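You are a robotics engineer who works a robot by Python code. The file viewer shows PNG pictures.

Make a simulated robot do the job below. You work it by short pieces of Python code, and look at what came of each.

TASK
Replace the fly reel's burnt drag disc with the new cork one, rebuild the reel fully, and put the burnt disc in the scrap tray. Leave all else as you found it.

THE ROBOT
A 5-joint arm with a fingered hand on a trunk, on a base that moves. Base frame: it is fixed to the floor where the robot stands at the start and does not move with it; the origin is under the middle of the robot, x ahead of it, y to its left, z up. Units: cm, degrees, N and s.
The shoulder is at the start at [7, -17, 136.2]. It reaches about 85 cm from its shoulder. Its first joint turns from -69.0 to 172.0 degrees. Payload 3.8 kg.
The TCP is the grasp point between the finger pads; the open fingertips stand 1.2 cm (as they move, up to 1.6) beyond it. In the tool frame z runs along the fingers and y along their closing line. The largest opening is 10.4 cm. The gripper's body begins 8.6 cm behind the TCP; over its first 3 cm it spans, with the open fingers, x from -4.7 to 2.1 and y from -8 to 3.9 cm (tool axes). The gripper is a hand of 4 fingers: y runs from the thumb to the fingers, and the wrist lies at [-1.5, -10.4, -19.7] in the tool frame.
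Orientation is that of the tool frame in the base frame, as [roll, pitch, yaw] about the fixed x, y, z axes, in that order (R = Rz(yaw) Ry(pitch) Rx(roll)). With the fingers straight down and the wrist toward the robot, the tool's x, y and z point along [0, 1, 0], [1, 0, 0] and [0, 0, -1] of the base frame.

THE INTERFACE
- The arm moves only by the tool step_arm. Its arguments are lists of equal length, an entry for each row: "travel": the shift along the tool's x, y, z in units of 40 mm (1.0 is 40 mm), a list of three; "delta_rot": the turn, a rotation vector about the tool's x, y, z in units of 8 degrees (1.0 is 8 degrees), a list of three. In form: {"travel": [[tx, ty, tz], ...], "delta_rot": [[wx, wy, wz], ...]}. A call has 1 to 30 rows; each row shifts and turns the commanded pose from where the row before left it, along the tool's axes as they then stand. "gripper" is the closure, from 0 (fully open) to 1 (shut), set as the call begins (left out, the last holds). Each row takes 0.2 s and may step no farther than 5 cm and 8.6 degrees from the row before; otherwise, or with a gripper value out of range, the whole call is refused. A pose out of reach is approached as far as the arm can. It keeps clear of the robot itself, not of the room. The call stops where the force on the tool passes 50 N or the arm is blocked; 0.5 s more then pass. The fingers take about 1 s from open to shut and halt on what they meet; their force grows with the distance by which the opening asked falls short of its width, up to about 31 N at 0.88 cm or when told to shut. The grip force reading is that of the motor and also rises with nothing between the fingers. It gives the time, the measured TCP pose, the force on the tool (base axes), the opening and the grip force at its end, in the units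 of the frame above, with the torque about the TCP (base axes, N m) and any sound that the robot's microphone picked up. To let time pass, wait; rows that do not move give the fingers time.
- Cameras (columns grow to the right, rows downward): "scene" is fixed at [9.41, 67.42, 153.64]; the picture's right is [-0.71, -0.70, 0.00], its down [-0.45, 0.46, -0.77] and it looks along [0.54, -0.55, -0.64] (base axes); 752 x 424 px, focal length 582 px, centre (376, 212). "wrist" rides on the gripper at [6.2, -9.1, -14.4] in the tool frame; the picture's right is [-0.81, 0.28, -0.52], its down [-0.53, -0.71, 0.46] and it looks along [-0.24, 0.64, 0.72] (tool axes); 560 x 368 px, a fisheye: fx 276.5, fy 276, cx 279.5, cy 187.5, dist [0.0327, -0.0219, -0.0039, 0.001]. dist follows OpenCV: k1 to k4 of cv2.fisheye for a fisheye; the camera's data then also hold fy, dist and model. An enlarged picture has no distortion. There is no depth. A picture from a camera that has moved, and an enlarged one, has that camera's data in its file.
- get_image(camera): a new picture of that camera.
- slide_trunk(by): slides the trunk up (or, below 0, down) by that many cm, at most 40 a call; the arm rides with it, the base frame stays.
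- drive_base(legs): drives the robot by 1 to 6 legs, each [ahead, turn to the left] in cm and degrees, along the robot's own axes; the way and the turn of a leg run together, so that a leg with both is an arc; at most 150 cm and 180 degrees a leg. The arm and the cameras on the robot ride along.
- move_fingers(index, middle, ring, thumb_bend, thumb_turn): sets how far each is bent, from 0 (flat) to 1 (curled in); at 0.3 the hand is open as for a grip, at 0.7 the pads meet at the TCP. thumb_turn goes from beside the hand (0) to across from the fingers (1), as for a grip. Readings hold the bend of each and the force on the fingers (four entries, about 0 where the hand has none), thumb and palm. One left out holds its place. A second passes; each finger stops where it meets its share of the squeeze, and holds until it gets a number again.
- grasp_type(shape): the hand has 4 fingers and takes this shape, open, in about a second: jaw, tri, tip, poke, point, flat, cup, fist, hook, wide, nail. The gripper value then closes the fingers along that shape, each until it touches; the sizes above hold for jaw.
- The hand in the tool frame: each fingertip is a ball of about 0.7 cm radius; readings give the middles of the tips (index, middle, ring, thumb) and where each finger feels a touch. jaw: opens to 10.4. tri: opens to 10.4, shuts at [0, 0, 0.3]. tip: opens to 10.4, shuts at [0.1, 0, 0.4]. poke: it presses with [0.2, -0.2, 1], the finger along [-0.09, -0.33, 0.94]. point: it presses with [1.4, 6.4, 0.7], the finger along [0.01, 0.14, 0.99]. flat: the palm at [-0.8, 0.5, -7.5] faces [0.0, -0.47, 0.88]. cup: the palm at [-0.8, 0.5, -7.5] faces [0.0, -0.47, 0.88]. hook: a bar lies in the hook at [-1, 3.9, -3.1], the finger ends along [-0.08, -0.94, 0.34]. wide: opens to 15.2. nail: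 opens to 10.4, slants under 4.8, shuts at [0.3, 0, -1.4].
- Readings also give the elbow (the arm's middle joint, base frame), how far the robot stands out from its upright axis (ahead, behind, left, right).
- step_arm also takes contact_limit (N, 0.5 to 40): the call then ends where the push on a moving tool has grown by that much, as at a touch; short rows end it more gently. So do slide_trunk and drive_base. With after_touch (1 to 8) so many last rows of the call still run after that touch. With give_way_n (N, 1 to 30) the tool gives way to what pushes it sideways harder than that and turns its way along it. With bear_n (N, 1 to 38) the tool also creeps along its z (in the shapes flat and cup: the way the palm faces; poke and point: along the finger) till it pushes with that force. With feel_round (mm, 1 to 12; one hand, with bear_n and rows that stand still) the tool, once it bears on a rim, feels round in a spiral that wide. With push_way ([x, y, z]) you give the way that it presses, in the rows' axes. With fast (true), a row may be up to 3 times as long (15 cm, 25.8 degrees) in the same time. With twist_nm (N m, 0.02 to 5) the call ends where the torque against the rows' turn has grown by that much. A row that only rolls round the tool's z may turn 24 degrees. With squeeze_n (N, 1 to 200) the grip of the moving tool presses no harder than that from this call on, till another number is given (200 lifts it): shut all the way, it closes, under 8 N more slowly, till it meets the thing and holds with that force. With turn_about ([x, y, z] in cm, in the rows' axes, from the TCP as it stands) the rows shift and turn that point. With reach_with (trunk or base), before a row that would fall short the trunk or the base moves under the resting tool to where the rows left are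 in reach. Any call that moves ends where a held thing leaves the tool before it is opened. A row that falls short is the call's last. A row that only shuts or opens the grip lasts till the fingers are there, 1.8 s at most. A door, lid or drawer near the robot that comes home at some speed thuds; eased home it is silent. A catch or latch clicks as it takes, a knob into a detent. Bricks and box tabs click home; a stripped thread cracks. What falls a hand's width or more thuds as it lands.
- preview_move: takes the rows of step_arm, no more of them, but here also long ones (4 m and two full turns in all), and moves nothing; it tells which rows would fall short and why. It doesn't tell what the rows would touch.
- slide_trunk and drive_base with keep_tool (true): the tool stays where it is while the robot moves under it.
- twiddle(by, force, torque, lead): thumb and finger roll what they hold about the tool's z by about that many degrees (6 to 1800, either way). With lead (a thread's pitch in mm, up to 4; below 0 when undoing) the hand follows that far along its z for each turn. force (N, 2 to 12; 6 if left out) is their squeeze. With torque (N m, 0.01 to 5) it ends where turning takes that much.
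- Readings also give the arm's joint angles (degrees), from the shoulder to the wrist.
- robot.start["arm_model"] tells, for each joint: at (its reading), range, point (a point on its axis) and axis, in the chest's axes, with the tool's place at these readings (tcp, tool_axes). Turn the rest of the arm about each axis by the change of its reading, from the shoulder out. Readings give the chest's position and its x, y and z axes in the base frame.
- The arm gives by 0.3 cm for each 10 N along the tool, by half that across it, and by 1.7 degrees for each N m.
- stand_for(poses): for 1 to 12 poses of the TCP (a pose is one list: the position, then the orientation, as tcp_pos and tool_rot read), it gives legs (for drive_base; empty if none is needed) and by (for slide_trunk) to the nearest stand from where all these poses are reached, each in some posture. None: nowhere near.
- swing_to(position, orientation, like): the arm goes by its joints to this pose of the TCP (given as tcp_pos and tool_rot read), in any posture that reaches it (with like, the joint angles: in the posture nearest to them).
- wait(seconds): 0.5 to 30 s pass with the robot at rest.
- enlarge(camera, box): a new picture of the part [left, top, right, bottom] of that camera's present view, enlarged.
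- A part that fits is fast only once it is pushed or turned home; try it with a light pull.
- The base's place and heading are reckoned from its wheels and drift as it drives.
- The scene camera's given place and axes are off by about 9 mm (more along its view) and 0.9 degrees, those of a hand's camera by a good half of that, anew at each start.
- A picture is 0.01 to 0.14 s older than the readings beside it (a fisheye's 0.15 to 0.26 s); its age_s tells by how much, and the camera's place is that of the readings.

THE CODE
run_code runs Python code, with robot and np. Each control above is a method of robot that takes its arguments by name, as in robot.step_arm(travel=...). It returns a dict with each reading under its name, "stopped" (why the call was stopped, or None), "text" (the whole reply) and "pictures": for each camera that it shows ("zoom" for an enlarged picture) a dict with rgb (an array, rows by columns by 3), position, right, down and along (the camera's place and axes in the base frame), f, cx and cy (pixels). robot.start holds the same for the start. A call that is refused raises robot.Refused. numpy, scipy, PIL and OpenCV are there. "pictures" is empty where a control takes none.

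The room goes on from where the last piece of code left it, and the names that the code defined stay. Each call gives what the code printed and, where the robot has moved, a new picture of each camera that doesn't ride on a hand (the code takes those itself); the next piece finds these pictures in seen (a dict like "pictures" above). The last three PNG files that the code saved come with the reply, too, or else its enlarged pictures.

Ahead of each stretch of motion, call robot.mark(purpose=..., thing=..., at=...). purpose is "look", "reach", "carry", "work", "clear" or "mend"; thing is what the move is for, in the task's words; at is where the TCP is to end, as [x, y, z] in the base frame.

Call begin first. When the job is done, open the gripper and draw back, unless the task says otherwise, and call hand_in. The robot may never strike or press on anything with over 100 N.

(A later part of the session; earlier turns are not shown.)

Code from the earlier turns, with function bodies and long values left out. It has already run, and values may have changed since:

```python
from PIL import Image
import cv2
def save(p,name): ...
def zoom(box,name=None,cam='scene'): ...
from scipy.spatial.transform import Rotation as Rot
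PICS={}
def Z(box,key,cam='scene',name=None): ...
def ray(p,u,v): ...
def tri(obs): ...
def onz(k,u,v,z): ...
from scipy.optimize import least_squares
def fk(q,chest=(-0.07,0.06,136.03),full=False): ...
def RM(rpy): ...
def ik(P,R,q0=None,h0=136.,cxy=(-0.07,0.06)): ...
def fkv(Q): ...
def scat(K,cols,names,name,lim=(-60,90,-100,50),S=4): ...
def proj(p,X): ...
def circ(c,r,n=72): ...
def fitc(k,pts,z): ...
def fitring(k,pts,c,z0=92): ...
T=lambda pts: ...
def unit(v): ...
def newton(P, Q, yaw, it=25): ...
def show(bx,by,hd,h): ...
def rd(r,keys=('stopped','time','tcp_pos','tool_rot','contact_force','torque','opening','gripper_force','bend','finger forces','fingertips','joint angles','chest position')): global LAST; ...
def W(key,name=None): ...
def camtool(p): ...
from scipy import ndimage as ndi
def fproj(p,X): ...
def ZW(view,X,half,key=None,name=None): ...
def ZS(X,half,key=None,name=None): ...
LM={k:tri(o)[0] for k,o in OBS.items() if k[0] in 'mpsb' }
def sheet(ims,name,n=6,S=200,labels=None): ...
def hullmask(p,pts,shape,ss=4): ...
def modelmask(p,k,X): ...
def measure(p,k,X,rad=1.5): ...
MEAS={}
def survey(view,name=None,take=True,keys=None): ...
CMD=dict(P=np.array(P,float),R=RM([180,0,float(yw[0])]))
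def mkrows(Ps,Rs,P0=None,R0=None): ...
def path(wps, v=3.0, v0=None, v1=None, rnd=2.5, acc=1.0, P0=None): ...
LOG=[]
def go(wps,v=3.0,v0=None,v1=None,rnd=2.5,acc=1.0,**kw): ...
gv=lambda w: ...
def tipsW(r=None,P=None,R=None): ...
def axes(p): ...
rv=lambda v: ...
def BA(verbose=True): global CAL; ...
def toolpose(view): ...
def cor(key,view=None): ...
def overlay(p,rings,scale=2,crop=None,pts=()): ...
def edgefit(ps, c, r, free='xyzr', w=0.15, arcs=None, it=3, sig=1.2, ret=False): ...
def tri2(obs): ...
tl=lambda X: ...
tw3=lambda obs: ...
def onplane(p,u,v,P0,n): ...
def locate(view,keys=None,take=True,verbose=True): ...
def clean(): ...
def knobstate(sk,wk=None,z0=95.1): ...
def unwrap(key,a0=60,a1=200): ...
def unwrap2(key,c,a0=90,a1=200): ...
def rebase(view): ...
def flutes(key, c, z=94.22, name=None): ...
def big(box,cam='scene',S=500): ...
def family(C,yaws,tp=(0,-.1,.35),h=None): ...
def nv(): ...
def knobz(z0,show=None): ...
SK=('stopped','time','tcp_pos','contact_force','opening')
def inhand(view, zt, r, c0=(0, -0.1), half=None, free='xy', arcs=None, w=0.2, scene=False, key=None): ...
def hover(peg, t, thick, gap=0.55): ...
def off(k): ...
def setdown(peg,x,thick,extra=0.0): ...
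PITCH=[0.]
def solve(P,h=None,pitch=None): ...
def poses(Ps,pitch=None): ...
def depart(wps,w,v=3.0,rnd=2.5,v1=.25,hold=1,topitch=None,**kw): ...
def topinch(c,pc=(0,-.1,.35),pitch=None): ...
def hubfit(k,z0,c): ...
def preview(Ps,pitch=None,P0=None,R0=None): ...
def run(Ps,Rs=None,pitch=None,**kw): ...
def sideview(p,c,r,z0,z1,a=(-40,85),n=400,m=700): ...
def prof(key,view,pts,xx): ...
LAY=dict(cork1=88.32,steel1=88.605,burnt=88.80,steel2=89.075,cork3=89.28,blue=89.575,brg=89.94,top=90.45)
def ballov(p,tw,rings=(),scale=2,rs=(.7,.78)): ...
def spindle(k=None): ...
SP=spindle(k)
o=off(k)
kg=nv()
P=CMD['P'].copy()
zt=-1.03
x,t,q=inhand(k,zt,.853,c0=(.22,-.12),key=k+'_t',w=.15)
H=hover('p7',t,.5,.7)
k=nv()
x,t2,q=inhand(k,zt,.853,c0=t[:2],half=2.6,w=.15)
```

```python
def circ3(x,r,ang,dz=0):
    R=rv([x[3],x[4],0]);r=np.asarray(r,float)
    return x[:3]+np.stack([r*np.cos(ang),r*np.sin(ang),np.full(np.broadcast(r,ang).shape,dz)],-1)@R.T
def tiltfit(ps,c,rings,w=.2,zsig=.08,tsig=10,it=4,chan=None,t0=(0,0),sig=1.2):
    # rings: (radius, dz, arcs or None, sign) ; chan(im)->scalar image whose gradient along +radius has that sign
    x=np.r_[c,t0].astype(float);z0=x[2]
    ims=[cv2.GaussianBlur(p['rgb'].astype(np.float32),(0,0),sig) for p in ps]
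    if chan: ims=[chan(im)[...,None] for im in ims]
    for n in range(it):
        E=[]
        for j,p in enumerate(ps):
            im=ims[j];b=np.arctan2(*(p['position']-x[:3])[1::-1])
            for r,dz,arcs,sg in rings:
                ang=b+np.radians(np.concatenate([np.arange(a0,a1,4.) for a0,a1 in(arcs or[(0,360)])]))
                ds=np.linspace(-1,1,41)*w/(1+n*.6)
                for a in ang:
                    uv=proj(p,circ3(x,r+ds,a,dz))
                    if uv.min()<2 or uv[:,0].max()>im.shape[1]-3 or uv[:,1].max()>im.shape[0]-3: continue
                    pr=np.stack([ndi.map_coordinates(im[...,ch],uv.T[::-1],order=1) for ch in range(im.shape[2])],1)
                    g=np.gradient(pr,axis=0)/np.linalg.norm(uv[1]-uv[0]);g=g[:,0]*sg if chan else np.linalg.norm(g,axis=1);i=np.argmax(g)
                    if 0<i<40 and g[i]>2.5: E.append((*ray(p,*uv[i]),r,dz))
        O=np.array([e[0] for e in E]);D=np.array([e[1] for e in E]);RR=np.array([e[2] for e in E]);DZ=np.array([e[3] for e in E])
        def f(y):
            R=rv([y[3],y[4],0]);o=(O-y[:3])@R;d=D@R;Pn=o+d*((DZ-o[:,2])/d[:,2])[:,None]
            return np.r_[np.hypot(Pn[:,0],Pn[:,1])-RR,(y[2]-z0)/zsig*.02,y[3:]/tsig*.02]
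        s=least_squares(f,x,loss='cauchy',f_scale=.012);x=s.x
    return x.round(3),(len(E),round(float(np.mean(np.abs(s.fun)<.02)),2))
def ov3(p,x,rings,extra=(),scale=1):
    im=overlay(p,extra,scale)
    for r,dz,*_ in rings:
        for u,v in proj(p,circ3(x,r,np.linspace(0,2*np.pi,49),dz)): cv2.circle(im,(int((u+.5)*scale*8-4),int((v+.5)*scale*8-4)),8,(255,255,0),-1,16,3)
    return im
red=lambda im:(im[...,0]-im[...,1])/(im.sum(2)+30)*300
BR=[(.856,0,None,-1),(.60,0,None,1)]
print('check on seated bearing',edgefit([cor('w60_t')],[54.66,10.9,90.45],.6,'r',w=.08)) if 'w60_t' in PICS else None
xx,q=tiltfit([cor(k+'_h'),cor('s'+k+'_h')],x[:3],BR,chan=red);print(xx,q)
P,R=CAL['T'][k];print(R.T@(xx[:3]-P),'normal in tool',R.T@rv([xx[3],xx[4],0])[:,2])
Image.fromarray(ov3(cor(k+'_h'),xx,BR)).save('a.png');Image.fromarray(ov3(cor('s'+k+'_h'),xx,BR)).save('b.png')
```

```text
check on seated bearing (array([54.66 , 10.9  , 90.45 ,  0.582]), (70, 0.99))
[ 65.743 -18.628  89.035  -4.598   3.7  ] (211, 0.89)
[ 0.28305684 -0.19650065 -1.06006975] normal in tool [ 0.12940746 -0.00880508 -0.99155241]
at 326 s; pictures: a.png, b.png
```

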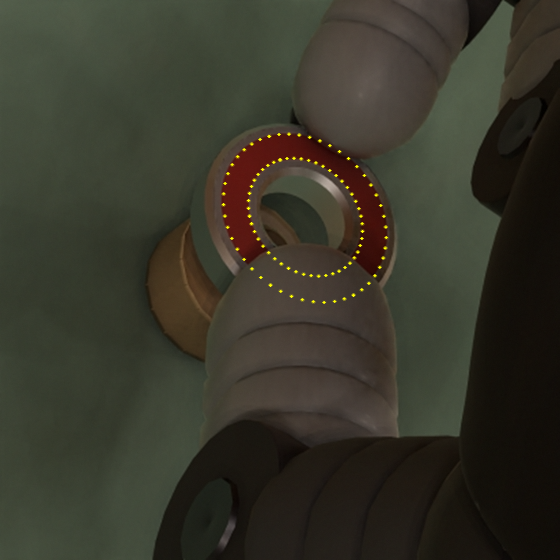

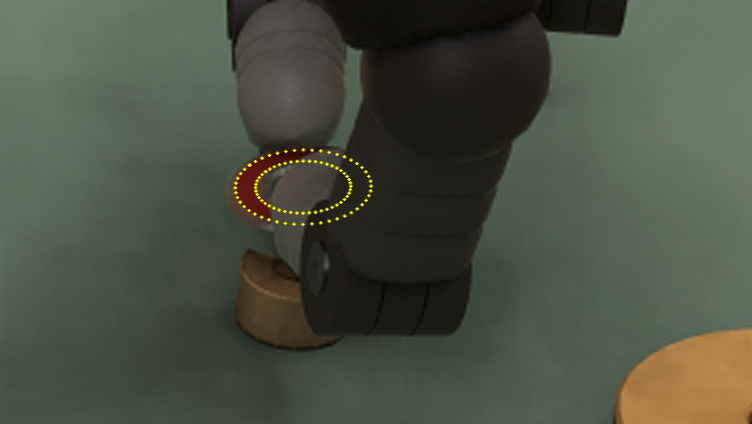

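```python
BR=[(.856,0,None,-1),(.583,0,None,1)]
n=rv([xx[3],xx[4],0])[:,2];xb=xx[:3]-n*.4;xb[2]=xx[2]
r=setdown('p7',xb,.5)
k=nv();print(CAL['T'][k][0].round(3));ZW(k,LM['p7']+[0,0,.4],2.4,k+'_h')
xx,q=tiltfit([cor(k+'_h')],LM['p7']+[0,0,.5],BR,chan=red,zsig=.03);print(xx,q)
Image.fromarray(cor(k+'_h')['rgb']).save('a.png');ZS(LM['p7']+[0,0,.5],2.6,'s'+k,'b.png')
```

```text
stopped: None | time: 326.8 | tcp_pos: [65.59, -18.94, 87.3] | opening: 1.34 | mean force: [0.16, 0.26, -0.05] | touch: [[-0.14, 0.81, -0.8], None, None, [-0.06, -1.11, -0.84]]
  extra: {'mean force': [0.16, 0.26, -0.05], 'touch': [[-0.14, 0.81, -0.8], None, None, [-0.06, -1.11, -0.84]], "joints allow a turn about the tool's z of": [0.0, 0.0]}
[ 65.579 -18.92   87.362]
[ 65.631 -18.643  88.402  -4.589   3.86 ] (134, 0.96)
at 327 s; pictures: scene, a.png, b.png
```

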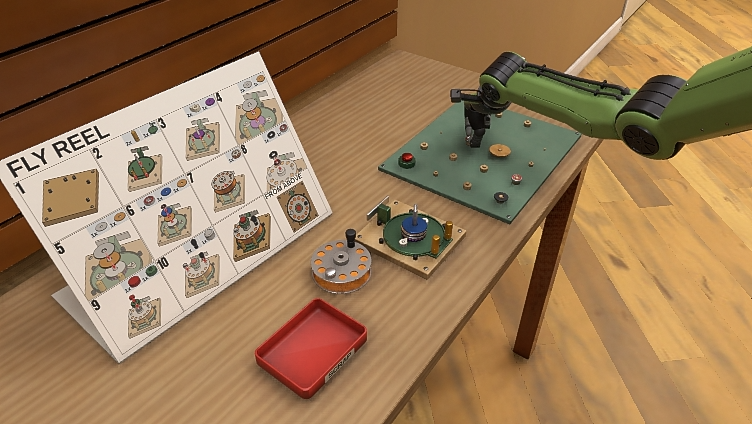

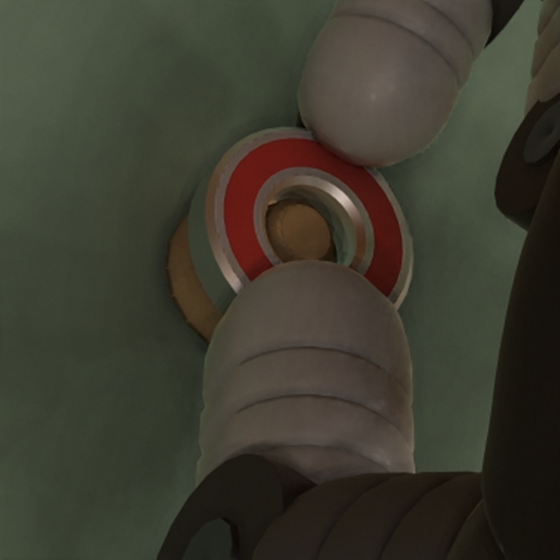

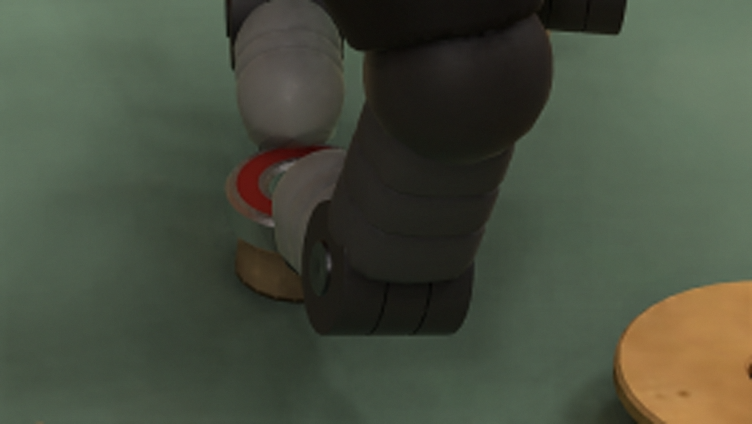

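```python
robot.mark(purpose='reach',thing='blue pressure plate',at=[54.8,10.8,90.2])
P=CMD['P'].copy()
r=depart([P+[0,0,7.5],[56,8.5,99],[54.8,10.8,97.3]],3.0,rnd=[3,2.],topitch=-3.,hold=0,v1=.5,quiet=True)
r=robot.grasp_type(shape='tip');rd(r,SK)
ZS(LM['p7']+[0,0,.5],2.6,'s_p7','c.png')
r=go([[54.8,10.8,91.6]],v=1.4,v0=.4,v1=.2,gripper=gv(4.8),hold=3,quiet=True)
k=nv();print(CAL['T'][k][0].round(3));ZW(k,[*SP,90],3.5,k+'_t','a.png');SP=spindle(k)
def discfit(k,ztop,c=None,ch=.05):
    c=SP if c is None else c;ZS([*c,ztop],3.2,'s'+k+'d');out=[]
    for key in(k+'_t','s'+k+'d'):
        x,q=edgefit([cor(key)],[*c,ztop-ch],2.09,'xy',w=.15,arcs=[[(-75,100)]] if False else None);print('  disc',key,x[:2],q);out.append(x[:2])
    return np.mean(out,0)
cb=discfit(k,LAY['brg']);print(tipsW(P=CAL['T'][k][0],R=CAL['T'][k][1]).round(2))
```

```text
stopped: None | time: 332.4 | tcp_pos: [54.78, 10.81, 97.13] | contact_force: [0.2, 0.2, -0.1] | opening: 9.33
[54.787 10.747 91.594]
spindle scene [54.672 10.863] (90, 0.83)
spindle wrist [54.665 10.854] (88, 0.91)
  disc w65_t [54.634 10.902] (68, 0.85)
  disc sw65d [54.665 10.849] (74, 0.85)
[[57.93 10.68 91.19]
 [54.4   9.61 96.3 ]
 [54.09  7.91 96.91]
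 [51.59 10.79 91.15]]
at 335 s; pictures: scene, c.png, a.png
```

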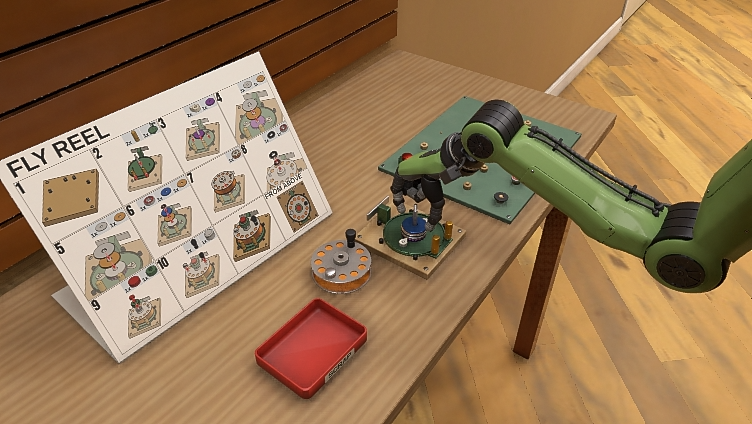

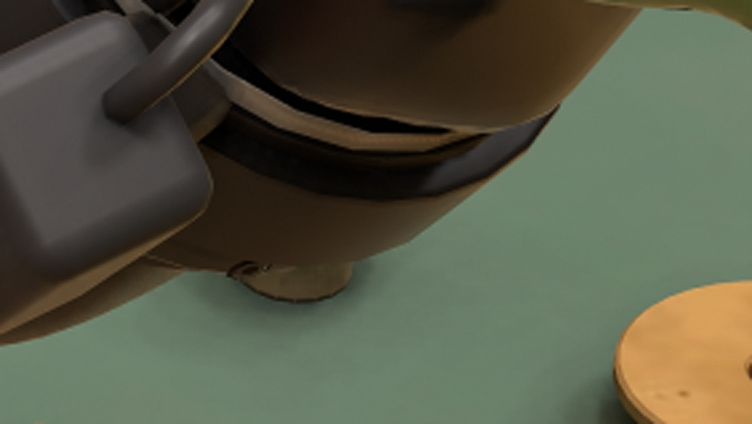

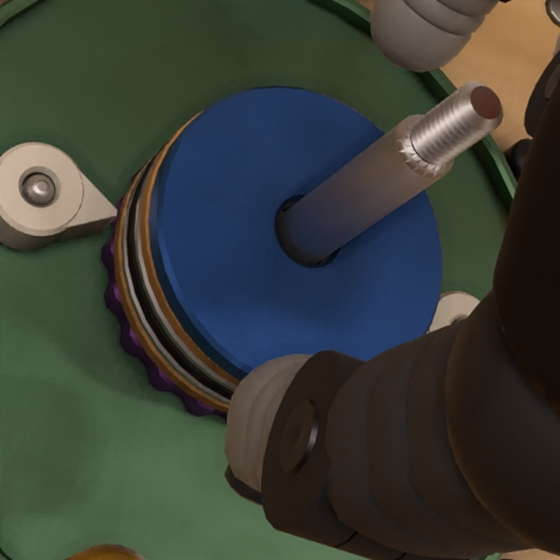

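```python
PCT=(.02,-.08,.38)
o=off(k);P=topinch([*SP,89.84],PCT)+o
r=go([P],v=.6,v1=.15,acc=.4,hold=1,quiet=True)
r=run([P],gripper=gv(3.8),squeeze_n=3,hold=3)
kg=nv();print('grip',CAL['T'][kg][0].round(3),(P-o).round(3));print(tipsW(P=CAL['T'][kg][0],R=CAL['T'][kg][1]).round(2));ZW(kg,[*SP,90],3.5,kg+'_t','a.png');ZS([*SP,90],3.5,'s'+kg,'b.png')
```

```text
stopped: None | time: 337.6 | tcp_pos: [54.75, 10.88, 90.19] | tool_rot: [-179.9, -3.2, 90.0] | contact_force: [0.4, 0.2, 1.6] | torque: [-0.03, 0.0, 0.01] | opening: 4.01 | gripper_force: 2.5 | bend: [0.55, 0.94, 0.96, 0.53, 1.0] | finger forces: [0.3, 0.1, 0.0, 0.0, 0.0, 0.1] | fingertips: [[-0.05, 2.59, 0.38], [-0.87, -0.29, -4.86], [-2.46, -0.74, -5.69], [0.02, -2.67, 0.19]] | joint angles: [10.5, 5.4, 0.0, 98.5, 0.0, -72.4, 13.9] | chest position: [-2.76, 18.64, 136.12]
  extra: {'mean force': [0.14, -0.27, 1.83], "joints allow a turn about the tool's z of": [0.0, 0.0]}
  cmd [54.76 10.87 90.22] meas-cmd [-0.01  0.01 -0.03] rows 4
grip [54.774 10.843 90.293] [54.749 10.819 90.218]
[[57.36 10.81 89.9 ]
 [54.5   9.71 95.1 ]
 [54.05  8.08 95.85]
 [52.1  10.88 90.11]]
at 338 s; pictures: scene, a.png, b.png
```

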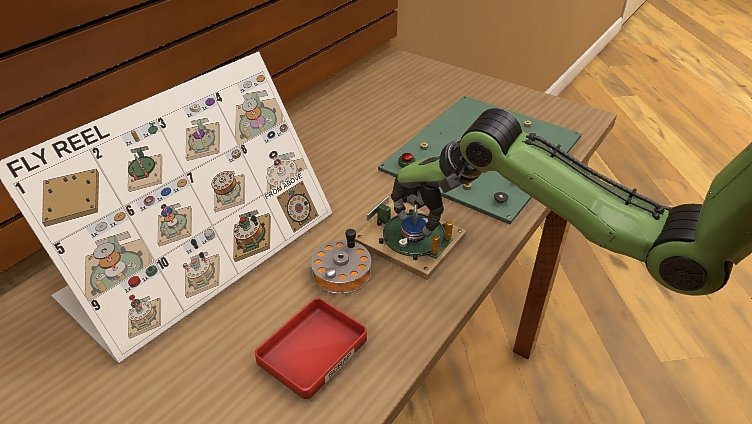

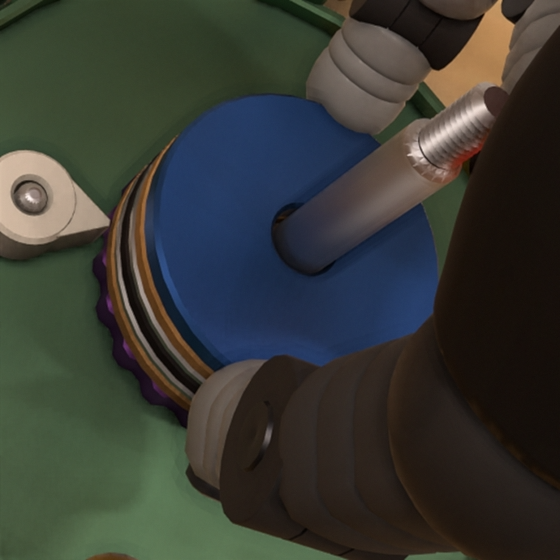

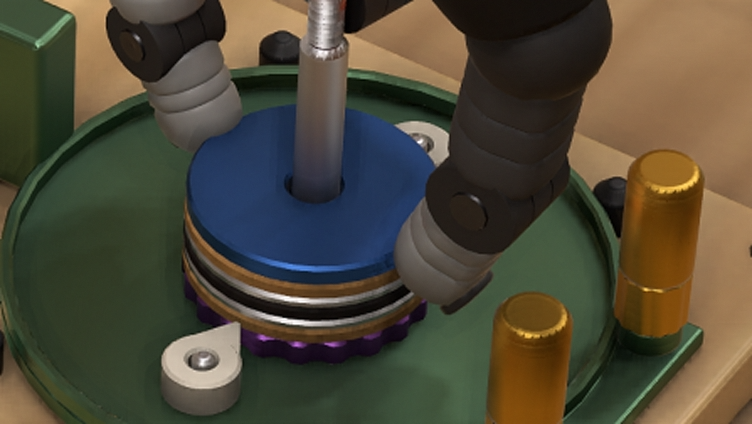

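```python
for i in range(4):
    r=robot.wait(seconds=0.5);rd(r,('contact_force','opening','gripper_force','finger forces','fingertips'))
k=nv();print(CAL['T'][k][0].round(3));ZW(k,[*SP,90],3.5,k+'_t','a.png');ZS([*SP,90],3.5,'s'+k,'b.png')
```

```text
contact_force: [0.7, 0.4, 1.7] | opening: 3.55 | gripper_force: 0.7 | finger forces: [0.0, 0.0, 0.1, 0.1, 0.1, 0.0] | fingertips: [[-0.03, 2.26, 0.36], [-0.79, -0.34, -5.24], [-2.47, -0.73, -5.88], [-0.04, -2.43, 0.29]]
  extra: {'mean force': [0.16, -0.11, 4.02]}
contact_force: [0.3, 0.4, -0.3] | opening: 3.9 | gripper_force: 1.8 | finger forces: [0.2, 0.1, 0.0, 0.0, 0.0, 0.0] | fingertips: [[0.07, 2.54, 0.4], [-0.83, -0.28, -4.88], [-2.48, -0.71, -5.71], [-0.04, -2.68, 0.35]]
  extra: {'mean force': [0.46, -0.12, 1.77]}
contact_force: [0.1, 0.1, 3.6] | opening: 3.35 | gripper_force: 1.5 | finger forces: [0.1, 0.0, 0.0, 0.0, 0.0, 0.0] | fingertips: [[-0.03, 2.27, 0.38], [-0.78, -0.31, -5.16], [-2.44, -0.69, -5.91], [0.02, -2.41, 0.23]]
  extra: {'mean force': [-0.11, 0.1, 2.09]}
contact_force: [0.0, -0.2, 1.9] | opening: 3.12 | gripper_force: 0.4 | finger forces: [0.7, 0.0, 0.0, 0.0, 0.5, 0.0] | fingertips: [[-0.03, 2.27, 0.38], [-0.78, -0.37, -5.15], [-2.44, -0.69, -5.77], [0.03, -2.48, 0.28]]
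  extra: {'mean force': [0.3, -0.27, 3.23], 'touch': [[0.08, 1.93, 0.46], None, None, [-0.01, -2.09, 0.4]]}
[54.756 10.848 90.312]
at 340 s; pictures: scene, a.png, b.png
```

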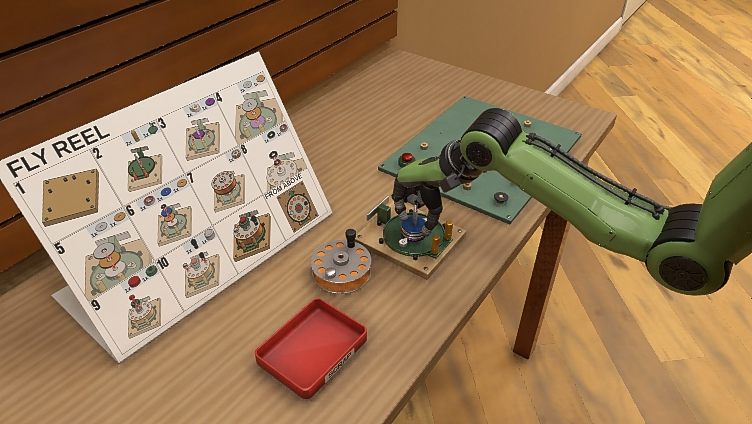

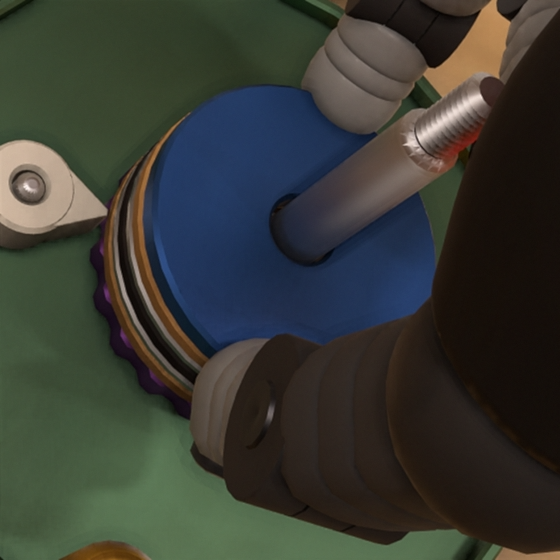

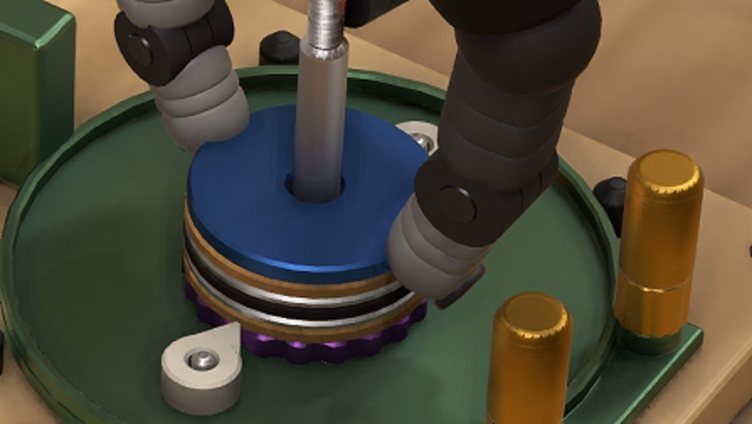

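```python
import inspect
k=nv();print(k,CAL['T'][k][0],off(k))
ZW(k,[54.67,10.86,89.8],3.8,'a1','a1.png')
ZS([54.67,10.86,90],5,'a2','a2.png')
print(robot.start['text'][:3000])
```

```text
w68 [54.75585139 10.84870725 90.31208083] [ 0.00619222  0.0229887  -0.08737146]
time: 0.0
tcp_pos: [40.33, -27.21, 102.87]
tool_rot: [-180.0, 0.0, 90.0]
contact_force: [0.5, 1.2, 0.0]
torque: [-0.02, 0.0, 0.01]
opening: 10.36
gripper_force: 0.1
shape: jaw
bend: [0.3, 0.3, 0.3, 0.3, 0.97]
finger forces: [0.0, 0.0, 0.1, 0.1, 0.1, 0.0]
fingertips: [[0.59, 5.75, 0.37], [-1.11, 5.81, 0.34], [-2.77, 5.91, -0.02], [0.04, -5.87, 0.21]]
joint angles: [-53.0, 130.8, 0.0, 136.4, 0.0, -46.4, 130.8]
elbow: [26.42, -42.51, 147.3]
trunk travel left (down, up): [-81.4, 12.6]
robot x, y, heading: [-0.05, 0.19, 0.4]
stands out: [48.0, 27.2, 30.9, 50.7]
chest position: [-0.07, 0.06, 136.03]
chest axes: [[1.0, 0.0, 0.0], [0.0, 1.0, 0.0002], [0.0, -0.0002, 1.0]]
at 340 s; pictures: a1.png, a2.png
```

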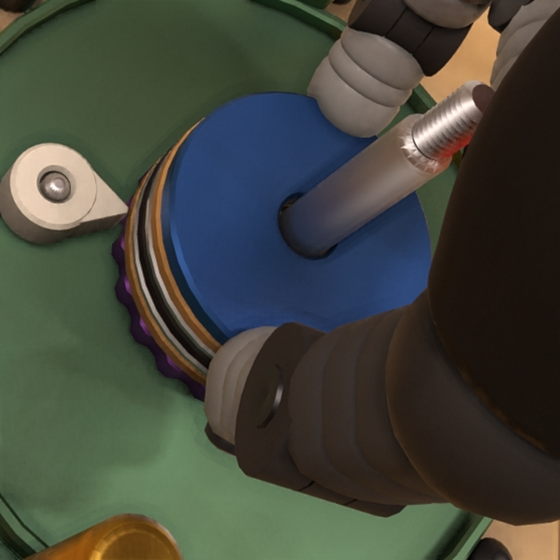

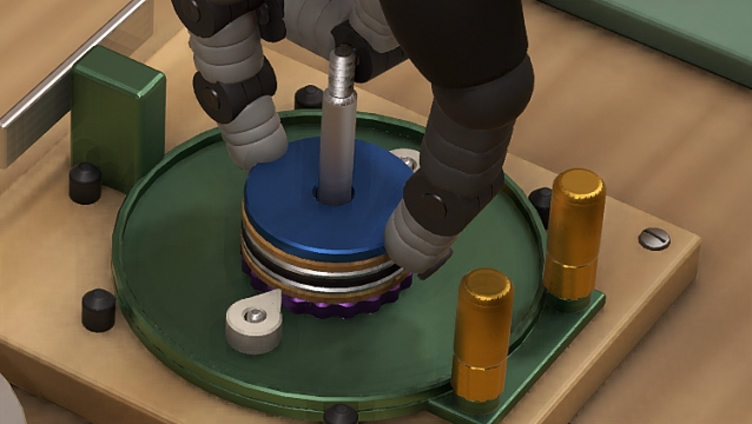

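```python
for i,(P,R,r) in enumerate(LOG):
    if 30<=i<=41:
        print(i,r['time'],P.round(2),r['tcp_pos'],r.get('shape'),'op',r['opening'],'gf',r['gripper_force'],'F',r.get('mean force',r['contact_force']),'ff',r['finger forces'],'\n     tips',r['fingertips'][0],r['fingertips'][3],'touch',r.get('touch'))
from PIL import Image
ims=[]
for j in range(4):
    r=robot.wait(seconds=0.5)
    print(r['time'],r['tcp_pos'],'op',r['opening'],'gf',r['gripper_force'],'F',r['contact_force'],r.get('mean force'),'ff',r['finger forces'],'\n     tips',r['fingertips'][0],r['fingertips'][3],'touch',r.get('touch'))
    ZS([54.67,10.86,89.8],3.2,'fl%d'%j)
    ims.append(PICS['fl%d'%j]['rgb'])
print(ims[0].shape)
Image.fromarray(np.vstack([np.hstack(ims[:2]),np.hstack(ims[2:])]).astype(np.uint8)).save('fl.png')
```

```text
30 217.6 [54.92 10.78 94.58] [55.01, 10.74, 94.47] tip op 3.89 gf 0.0 F [0.5, -0.1, 0.2] ff [0.1, 0.1, 0.0, 0.0, 0.1, 0.1] 
     tips [0.03, 2.58, 0.44] [0.12, -2.62, 0.27] touch None
31 242.9 [54.93 10.74 94.68] [54.87, 10.8, 94.62] tip op 3.0 gf 4.8 F [0.4, 0.4, -0.1] ff [5.2, 0.0, 0.0, 0.1, 4.7, 0.0] 
     tips [-0.03, 2.04, 0.35] [0.08, -2.35, 0.29] touch [[0.15, 1.54, 0.41], None, None, [-0.05, -1.82, 0.31]]
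32 244.4 [54.93 10.74 96.48] [54.86, 10.66, 96.57] tip op 3.0 gf 5.7 F [-0.4, 0.7, -0.3] ff [4.7, 0.0, 0.0, 0.0, 4.7, 0.1] 
     tips [0.05, 2.06, 0.36] [0.08, -2.35, 0.29] touch [[0.13, 1.59, 0.4], None, None, [-0.17, -1.77, 0.23]]
33 247.5 [70.2 -4.2 88.6] [70.1, -4.24, 88.44] tip op 3.0 gf 5.3 F [-0.2, 1.1, -0.6] ff [4.5, 0.0, 0.0, 0.1, 4.4, 0.1] 
     tips [0.05, 2.06, 0.36] [0.08, -2.35, 0.29] touch [[0.13, 1.62, 0.38], None, None, [-0.04, -1.87, 0.39]]
34 248.4 [70.2  -4.2  88.27] [70.03, -4.19, 88.26] tip op 3.0 gf 5.0 F [-0.2, 1.3, 0.3] ff [4.5, 0.0, 0.1, 0.1, 4.5, 0.0] 
     tips [0.05, 2.06, 0.36] [0.08, -2.35, 0.29] touch [[0.12, 1.57, 0.45], None, None, [-0.11, -1.88, 0.32]]
35 252.6 [54.92 10.85 94.6 ] [54.9, 10.86, 94.54] tip op 4.16 gf 0.0 F [0.6, -0.3, -0.5] ff [0.0, 0.1, 0.0, 0.1, 0.1, 0.0] 
     tips [-0.08, 2.77, 0.37] [0.0, -2.94, 0.33] touch None
36 253.6 [54.85 10.86 93.18] [54.76, 10.89, 93.06] tip op 4.16 gf 0.0 F [-0.2, -0.3, 0.6] ff [0.1, 0.0, 0.0, 0.1, 0.1, 0.0] 
     tips [-0.08, 2.77, 0.37] [0.0, -2.94, 0.33] touch None
37 255.4 [54.85 10.86 93.18] [54.8, 10.91, 93.08] tip op 2.22 gf 2.8 F [0.5, -0.01, 0.26] ff [3.1, 0.1, 0.0, 0.1, 2.2, 0.0] 
     tips [-0.06, 1.7, 0.43] [0.04, -2.02, 0.3] touch [[0.11, 1.27, 0.42], None, None, [-0.06, -1.29, 0.25]]
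38 256.5 [54.85 10.86 95.38] [54.72, 10.79, 95.41] tip op 2.18 gf 2.7 F [0.2, -0.6, 0.8] ff [2.9, 0.0, 0.0, 0.0, 2.9, 0.0] 
     tips [-0.06, 1.7, 0.43] [0.04, -2.02, 0.3] touch [[0.06, 1.21, 0.4], None, None, [-0.11, -1.41, 0.2]]
39 259.4 [50.22 -7.53 89.02] [50.16, -7.56, 89.08] tip op 2.18 gf 3.1 F [-0.13, -0.1, -0.14] ff [2.8, 0.1, 0.1, 0.0, 2.8, 0.0] 
     tips [-0.06, 1.7, 0.43] [0.04, -2.02, 0.3] touch [[0.13, 1.23, 0.41], None, None, [-0.08, -1.36, 0.22]]
40 260.7 [50.28 -7.51 88.34] [50.18, -7.62, 88.32] tip op 2.18 gf 2.7 F [0.13, 0.81, 0.05] ff [2.8, 0.0, 0.1, 0.0, 2.9, 0.0] 
     tips [-0.06, 1.7, 0.43] [0.04, -2.02, 0.3] touch [[0.03, 1.29, 0.48], None, None, [-0.05, -1.35, 0.35]]
41 265.4 [54.9 10.6 92.6] [54.85, 10.68, 92.6] nail op 2.92 gf 0.1 F [-0.16, -0.18, -0.25] ff [0.1, 0.1, 0.0, 0.1, 0.1, 0.0] 
     tips [0.28, 2.21, -1.37] [0.25, -2.14, -1.48] touch None
340.2 [54.77, 10.89, 90.36] op 3.4 gf 1.1 F [-0.5, -0.7, 6.5] [0.62, 0.15, 4.18] ff [0.1, 0.1, 0.0, 0.0, 0.2, 0.0] 
     tips [0.09, 2.47, 0.41] [-0.01, -2.66, 0.28] touch None
340.7 [54.84, 10.79, 90.15] op 3.6 gf 0.4 F [-0.3, -0.2, -0.3] [-0.07, -0.03, 1.52] ff [0.1, 0.1, 0.0, 0.1, 0.2, 0.0] 
     tips [0.06, 2.59, 0.4] [-0.01, -2.65, 0.38] touch None
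341.2 [54.83, 10.95, 90.27] op 3.35 gf 0.3 F [0.0, -0.8, 1.7] [0.03, 0.09, 1.16] ff [0.1, 0.0, 0.0, 0.0, 0.1, 0.0] 
     tips [-0.03, 2.48, 0.45] [-0.01, -2.6, 0.27] touch None
341.8 [54.82, 10.91, 90.29] op 3.69 gf 0.8 F [-0.5, -0.3, 1.1] [0.2, -0.58, 2.19] ff [0.0, 0.0, 0.0, 0.0, 0.0, 0.0] 
     tips [-0.03, 2.48, 0.45] [0.07, -2.66, 0.26] touch None
(424, 752, 3)
at 342 s; pictures: scene, fl.png
```

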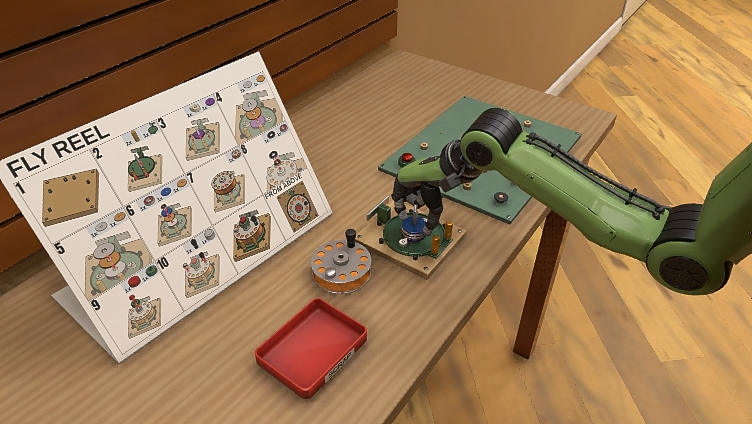

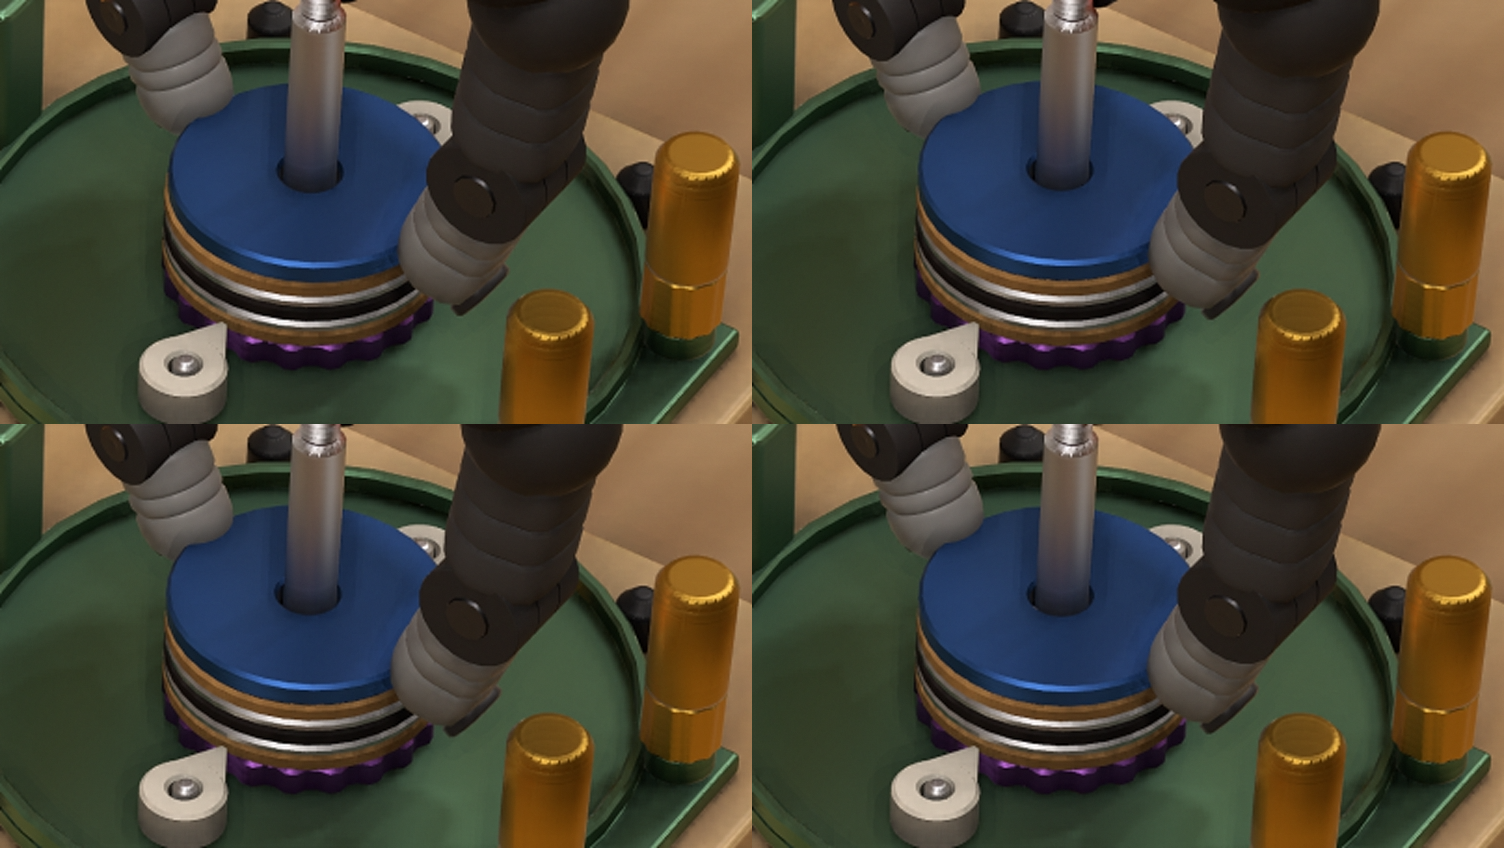

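```python
import cv2
A=[i.astype(np.float32) for i in ims]
d=np.std(np.stack([cv2.GaussianBlur(a,(0,0),1) for a in A]),axis=0).mean(2)
Image.fromarray(np.clip(d*12,0,255).astype(np.uint8)).resize((1504,848)).save('d.png')
k=nv();print(k,CAL['T'][k][0],off(k))
P,R=CAL['T'][k]
print(tipsW(r,P,R))
ZS(tipsW(r,P,R)[3],1.6,'a3','a3.png')
ZW(k,tipsW(r,P,R)[3]+[0.3,0,-.3],1.5,'a4','a4.png')
```

```text
w69 [54.76934155 10.82429524 90.34425297] [-0.00729794  0.04740071 -0.11954359]
[[57.24832485 10.81659653 89.88776359]
 [54.35917535  9.63773394 95.12867936]
 [54.0996454   8.03746384 95.84490545]
 [52.1088371  10.90993741 90.09429002]]
at 342 s; pictures: d.png, a3.png, a4.png
```

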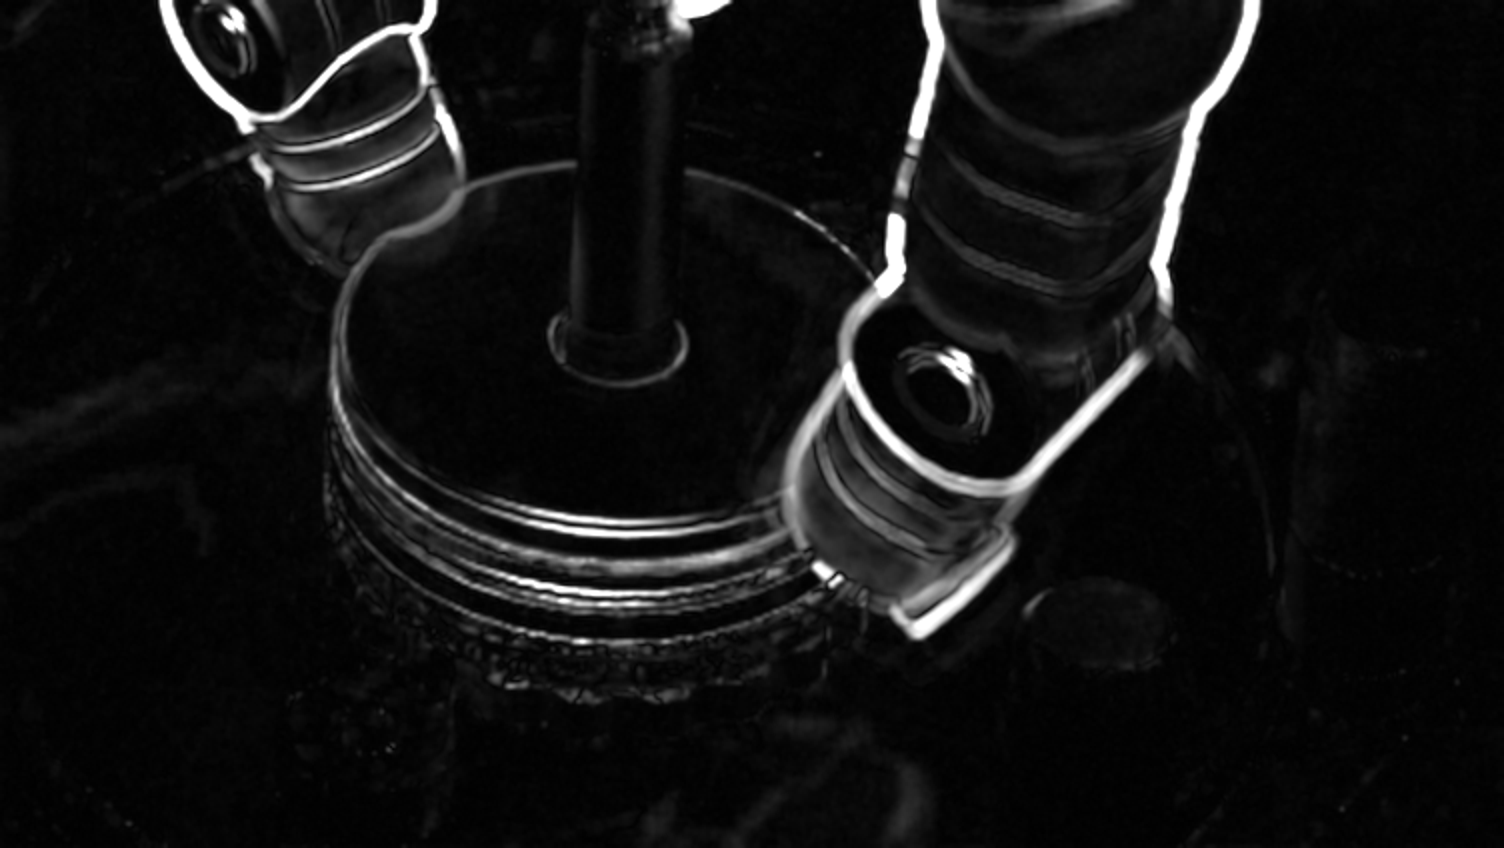

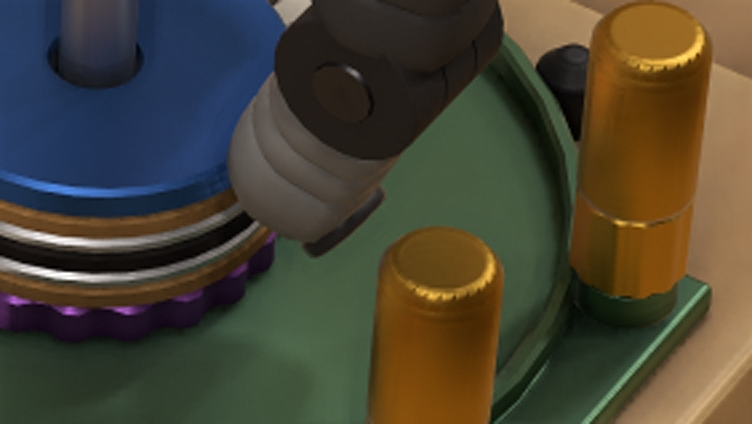

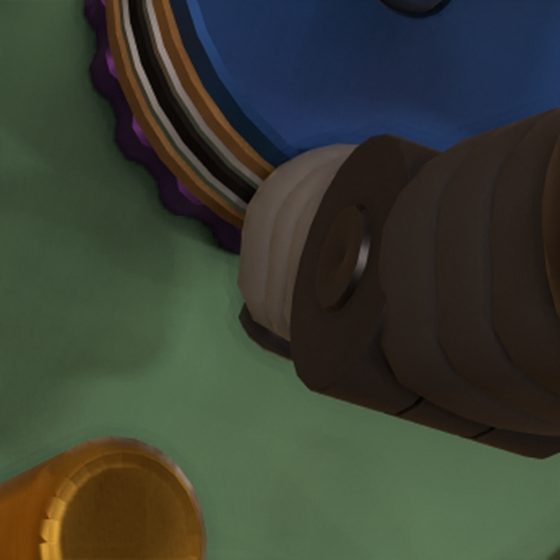

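```python
for y,(P,R,q,e) in zip(range(64,135,10),family([54.67,10.86,89.0],range(64,135,10),tp=(.22,-.11,-.75))):
    print(y,Rot.from_matrix(R).as_euler('xyz',degrees=True).round(1),q.round(0),round(e,3))
P=CMD['P'].copy()
robot.mark(purpose='carry',thing='blue pressure plate',at=(P+[0,0,1.2]).tolist())
r=run([P+[0,0,d] for d in(-.1,-.12,0.0,.25,.6,1.0,1.2)],hold=3,gripper=1.0,squeeze_n=3)
k=nv();print(k,CAL['T'][k][0],off(k))
ZW(k,[54.67,10.86,90.3],3.8,'a1','a1.png')
ZS([54.67,10.86,90.3],4,'a2','a2.png')
```

```text
64 [-180.  -26.   64.] [  3.   7.  98. -57.  49.] 0.0
74 [-180.   -15.5   74. ] [  7.   6.  97. -64.  35.] 0.0
84 [-180.    -7.4   84. ] [  9.   6.  95. -67.  21.] 0.0
94 [-180.    -0.3   94. ] [ 10.   5.  95. -68.   9.] 0.0
104 [-180.     6.4  104. ] [ 11.   4.  95. -68.  -4.] 0.0
114 [-180.    13.4  114. ] [ 10.   4.  95. -66. -16.] 0.0
124 [-180.    21.1  124. ] [  8.   3.  96. -63. -28.] 0.0
134 [-180.    30.7  134. ] [  5.   2.  97. -56. -42.] 0.0
stopped: stopped in row 8: the held thing left the tool; the commanded pose is now the measured one | time: 343.9 | tcp_pos: [54.67, 10.89, 91.16] | tool_rot: [-179.8, -3.0, 89.9] | contact_force: [0.0, 0.3, 0.3] | torque: [0.0, 0.01, 0.04] | opening: 2.47 | gripper_force: 2.8 | bend: [0.63, 0.97, 0.98, 0.6, 1.0] | finger forces: [0.0, 0.0, 0.0, 0.2, 0.1, 0.0] | fingertips: [[-0.02, 1.59, 0.28], [-0.89, -0.44, -5.25], [-2.59, -0.54, -6.11], [0.16, -1.93, 0.17]] | joint angles: [10.7, 5.4, 0.0, 100.1, 0.0, -74.2, 13.9] | chest position: [-2.67, 18.72, 136.17]
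  extra: {"joints allow a turn about the tool's z of": [0.0, 0.0], 'stopped in row 8': 'the held thing left the tool; the commanded pose is now the measured one'}
  cmd [54.76 10.87 91.42] meas-cmd [-0.09  0.02 -0.26] rows 10
!! stopped in row 8: the held thing left the tool; the commanded pose is now the measured one []
w70 [54.69785242 10.85212708 91.18029082] [0.06419119 0.01956887 0.24441855]
at 345 s; pictures: scene, a1.png, a2.png
```

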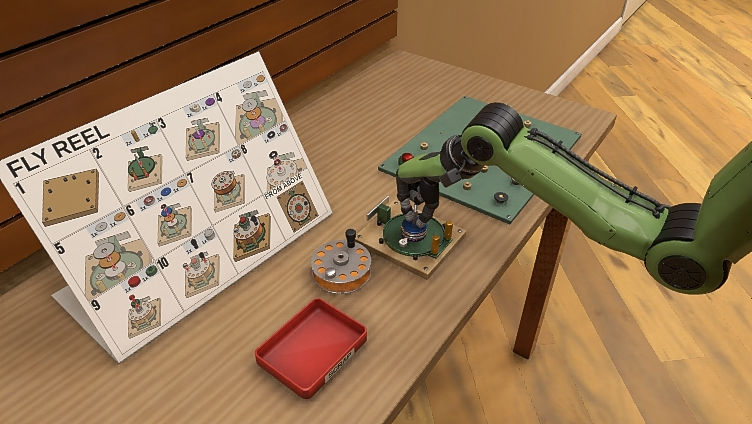

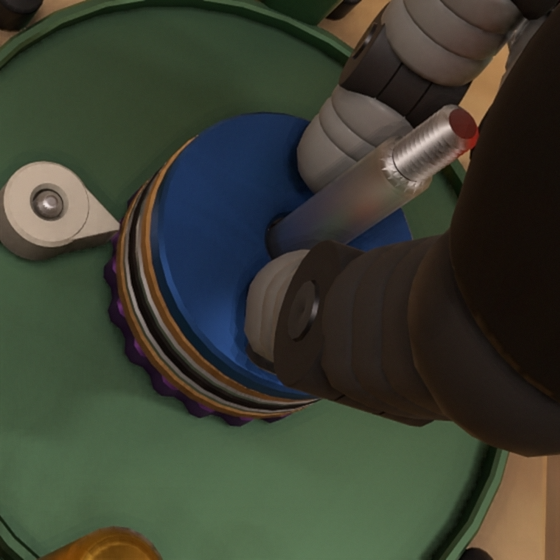

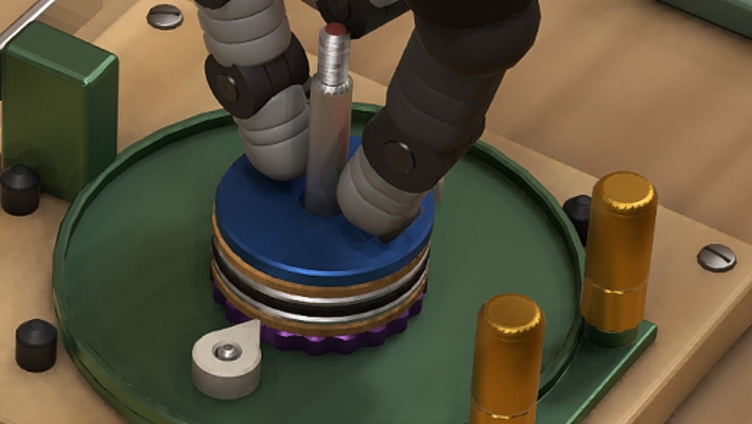

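```python
rebase(k)
PCN=np.array([.22,-.11,-.68])
robot.mark(purpose='mend',thing='blue pressure plate',at=[54.8,10.7,93.2])
PITCH[0]=-0.5
Pt=topinch([*SP,92.5],PCN);print(Pt)
Ps=path([[Pt[0],Pt[1]+.1,93.1]],v=1.0,v0=.4,v1=.4)
Rs=poses(Ps,np.linspace(-3,-.5,len(Ps)+1)[1:])
r=run(Ps,Rs,gripper=gv(4.6),quiet=True);rd(r,SK)
r=robot.grasp_type(shape='nail');rd(r)
```

```text
[54.79043107 10.65100672 91.81810605]
stopped: None | time: 345.7 | tcp_pos: [54.72, 10.73, 93.13] | contact_force: [0.8, -0.2, 0.0] | opening: 3.73
  extra: {"joints allow a turn about the tool's z of": [0.0, 0.0]}
stopped: None | time: 346.6 | tcp_pos: [54.74, 10.76, 93.13] | tool_rot: [-179.9, -0.8, 93.0] | contact_force: [-0.3, -0.3, 0.4] | torque: [0.02, 0.01, -0.01] | opening: 9.22 | gripper_force: 0.1 | bend: [0.32, 0.93, 0.95, 0.33, 0.98] | finger forces: [0.0, 0.0, 0.0, 0.1, 0.0, 0.0] | fingertips: [[-0.02, 5.77, 0.17], [-0.98, -0.46, -4.76], [-2.53, -0.7, -5.58], [0.01, -5.99, 0.15]] | joint angles: [12.0, 5.4, 0.0, 102.6, 0.0, -78.1, 10.0] | chest position: [-2.69, 18.72, 136.17]
at 347 s; pictures: scene
```

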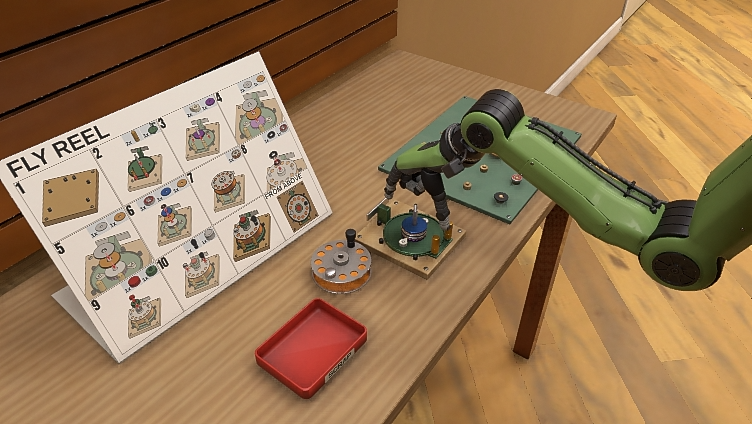

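```python
Pt=topinch([*SP,90.35],PCN);print(Pt)
robot.mark(purpose='reach',thing='blue pressure plate',at=Pt.tolist())
P0=CMD['P'].copy()
Ps=[P0+(Pt-P0)*np.array([min(1,f*3),min(1,f*3),f]) for f in(.02,.06,.14,.3,.52,.74,.9,.97,1)]
r=run(Ps,gripper=gv(4.15),hold=3,contact_limit=4)
k=nv();print(k,CAL['T'][k][0],off(k))
ZW(k,[54.67,10.86,90.3],4.2,'a1','a1.png')
ZS([54.67,10.86,90.3],4,'a2','a2.png')
```

```text
[54.79154799 10.65166712 89.66810605]
stopped: None | time: 350.5 | tcp_pos: [54.73, 10.7, 89.68] | tool_rot: [-179.9, -0.6, 93.6] | contact_force: [0.4, 0.4, 0.8] | torque: [-0.01, 0.0, -0.02] | opening: 4.13 | gripper_force: 0.0 | bend: [0.64, 0.93, 0.95, 0.42, 1.0] | finger forces: [0.0, 0.0, 0.1, 0.0, 0.0, 0.0] | fingertips: [[0.05, 2.79, -1.3], [-0.98, -0.46, -4.76], [-2.53, -0.7, -5.58], [0.08, -2.9, -1.53]] | joint angles: [10.5, 5.3, 0.0, 97.6, 0.0, -71.5, 9.6] | chest position: [-2.69, 18.72, 136.17]
  extra: {'mean force': [-0.1, 0.04, 0.09], "joints allow a turn about the tool's z of": [0.0, 0.0]}
  cmd [54.79 10.65 89.67] meas-cmd [-0.06  0.05  0.01] rows 12
w71 [54.77469283 10.65389181 89.71914502] [ 0.01685516 -0.00222468 -0.05103896]
at 351 s; pictures: scene, a1.png, a2.png
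```

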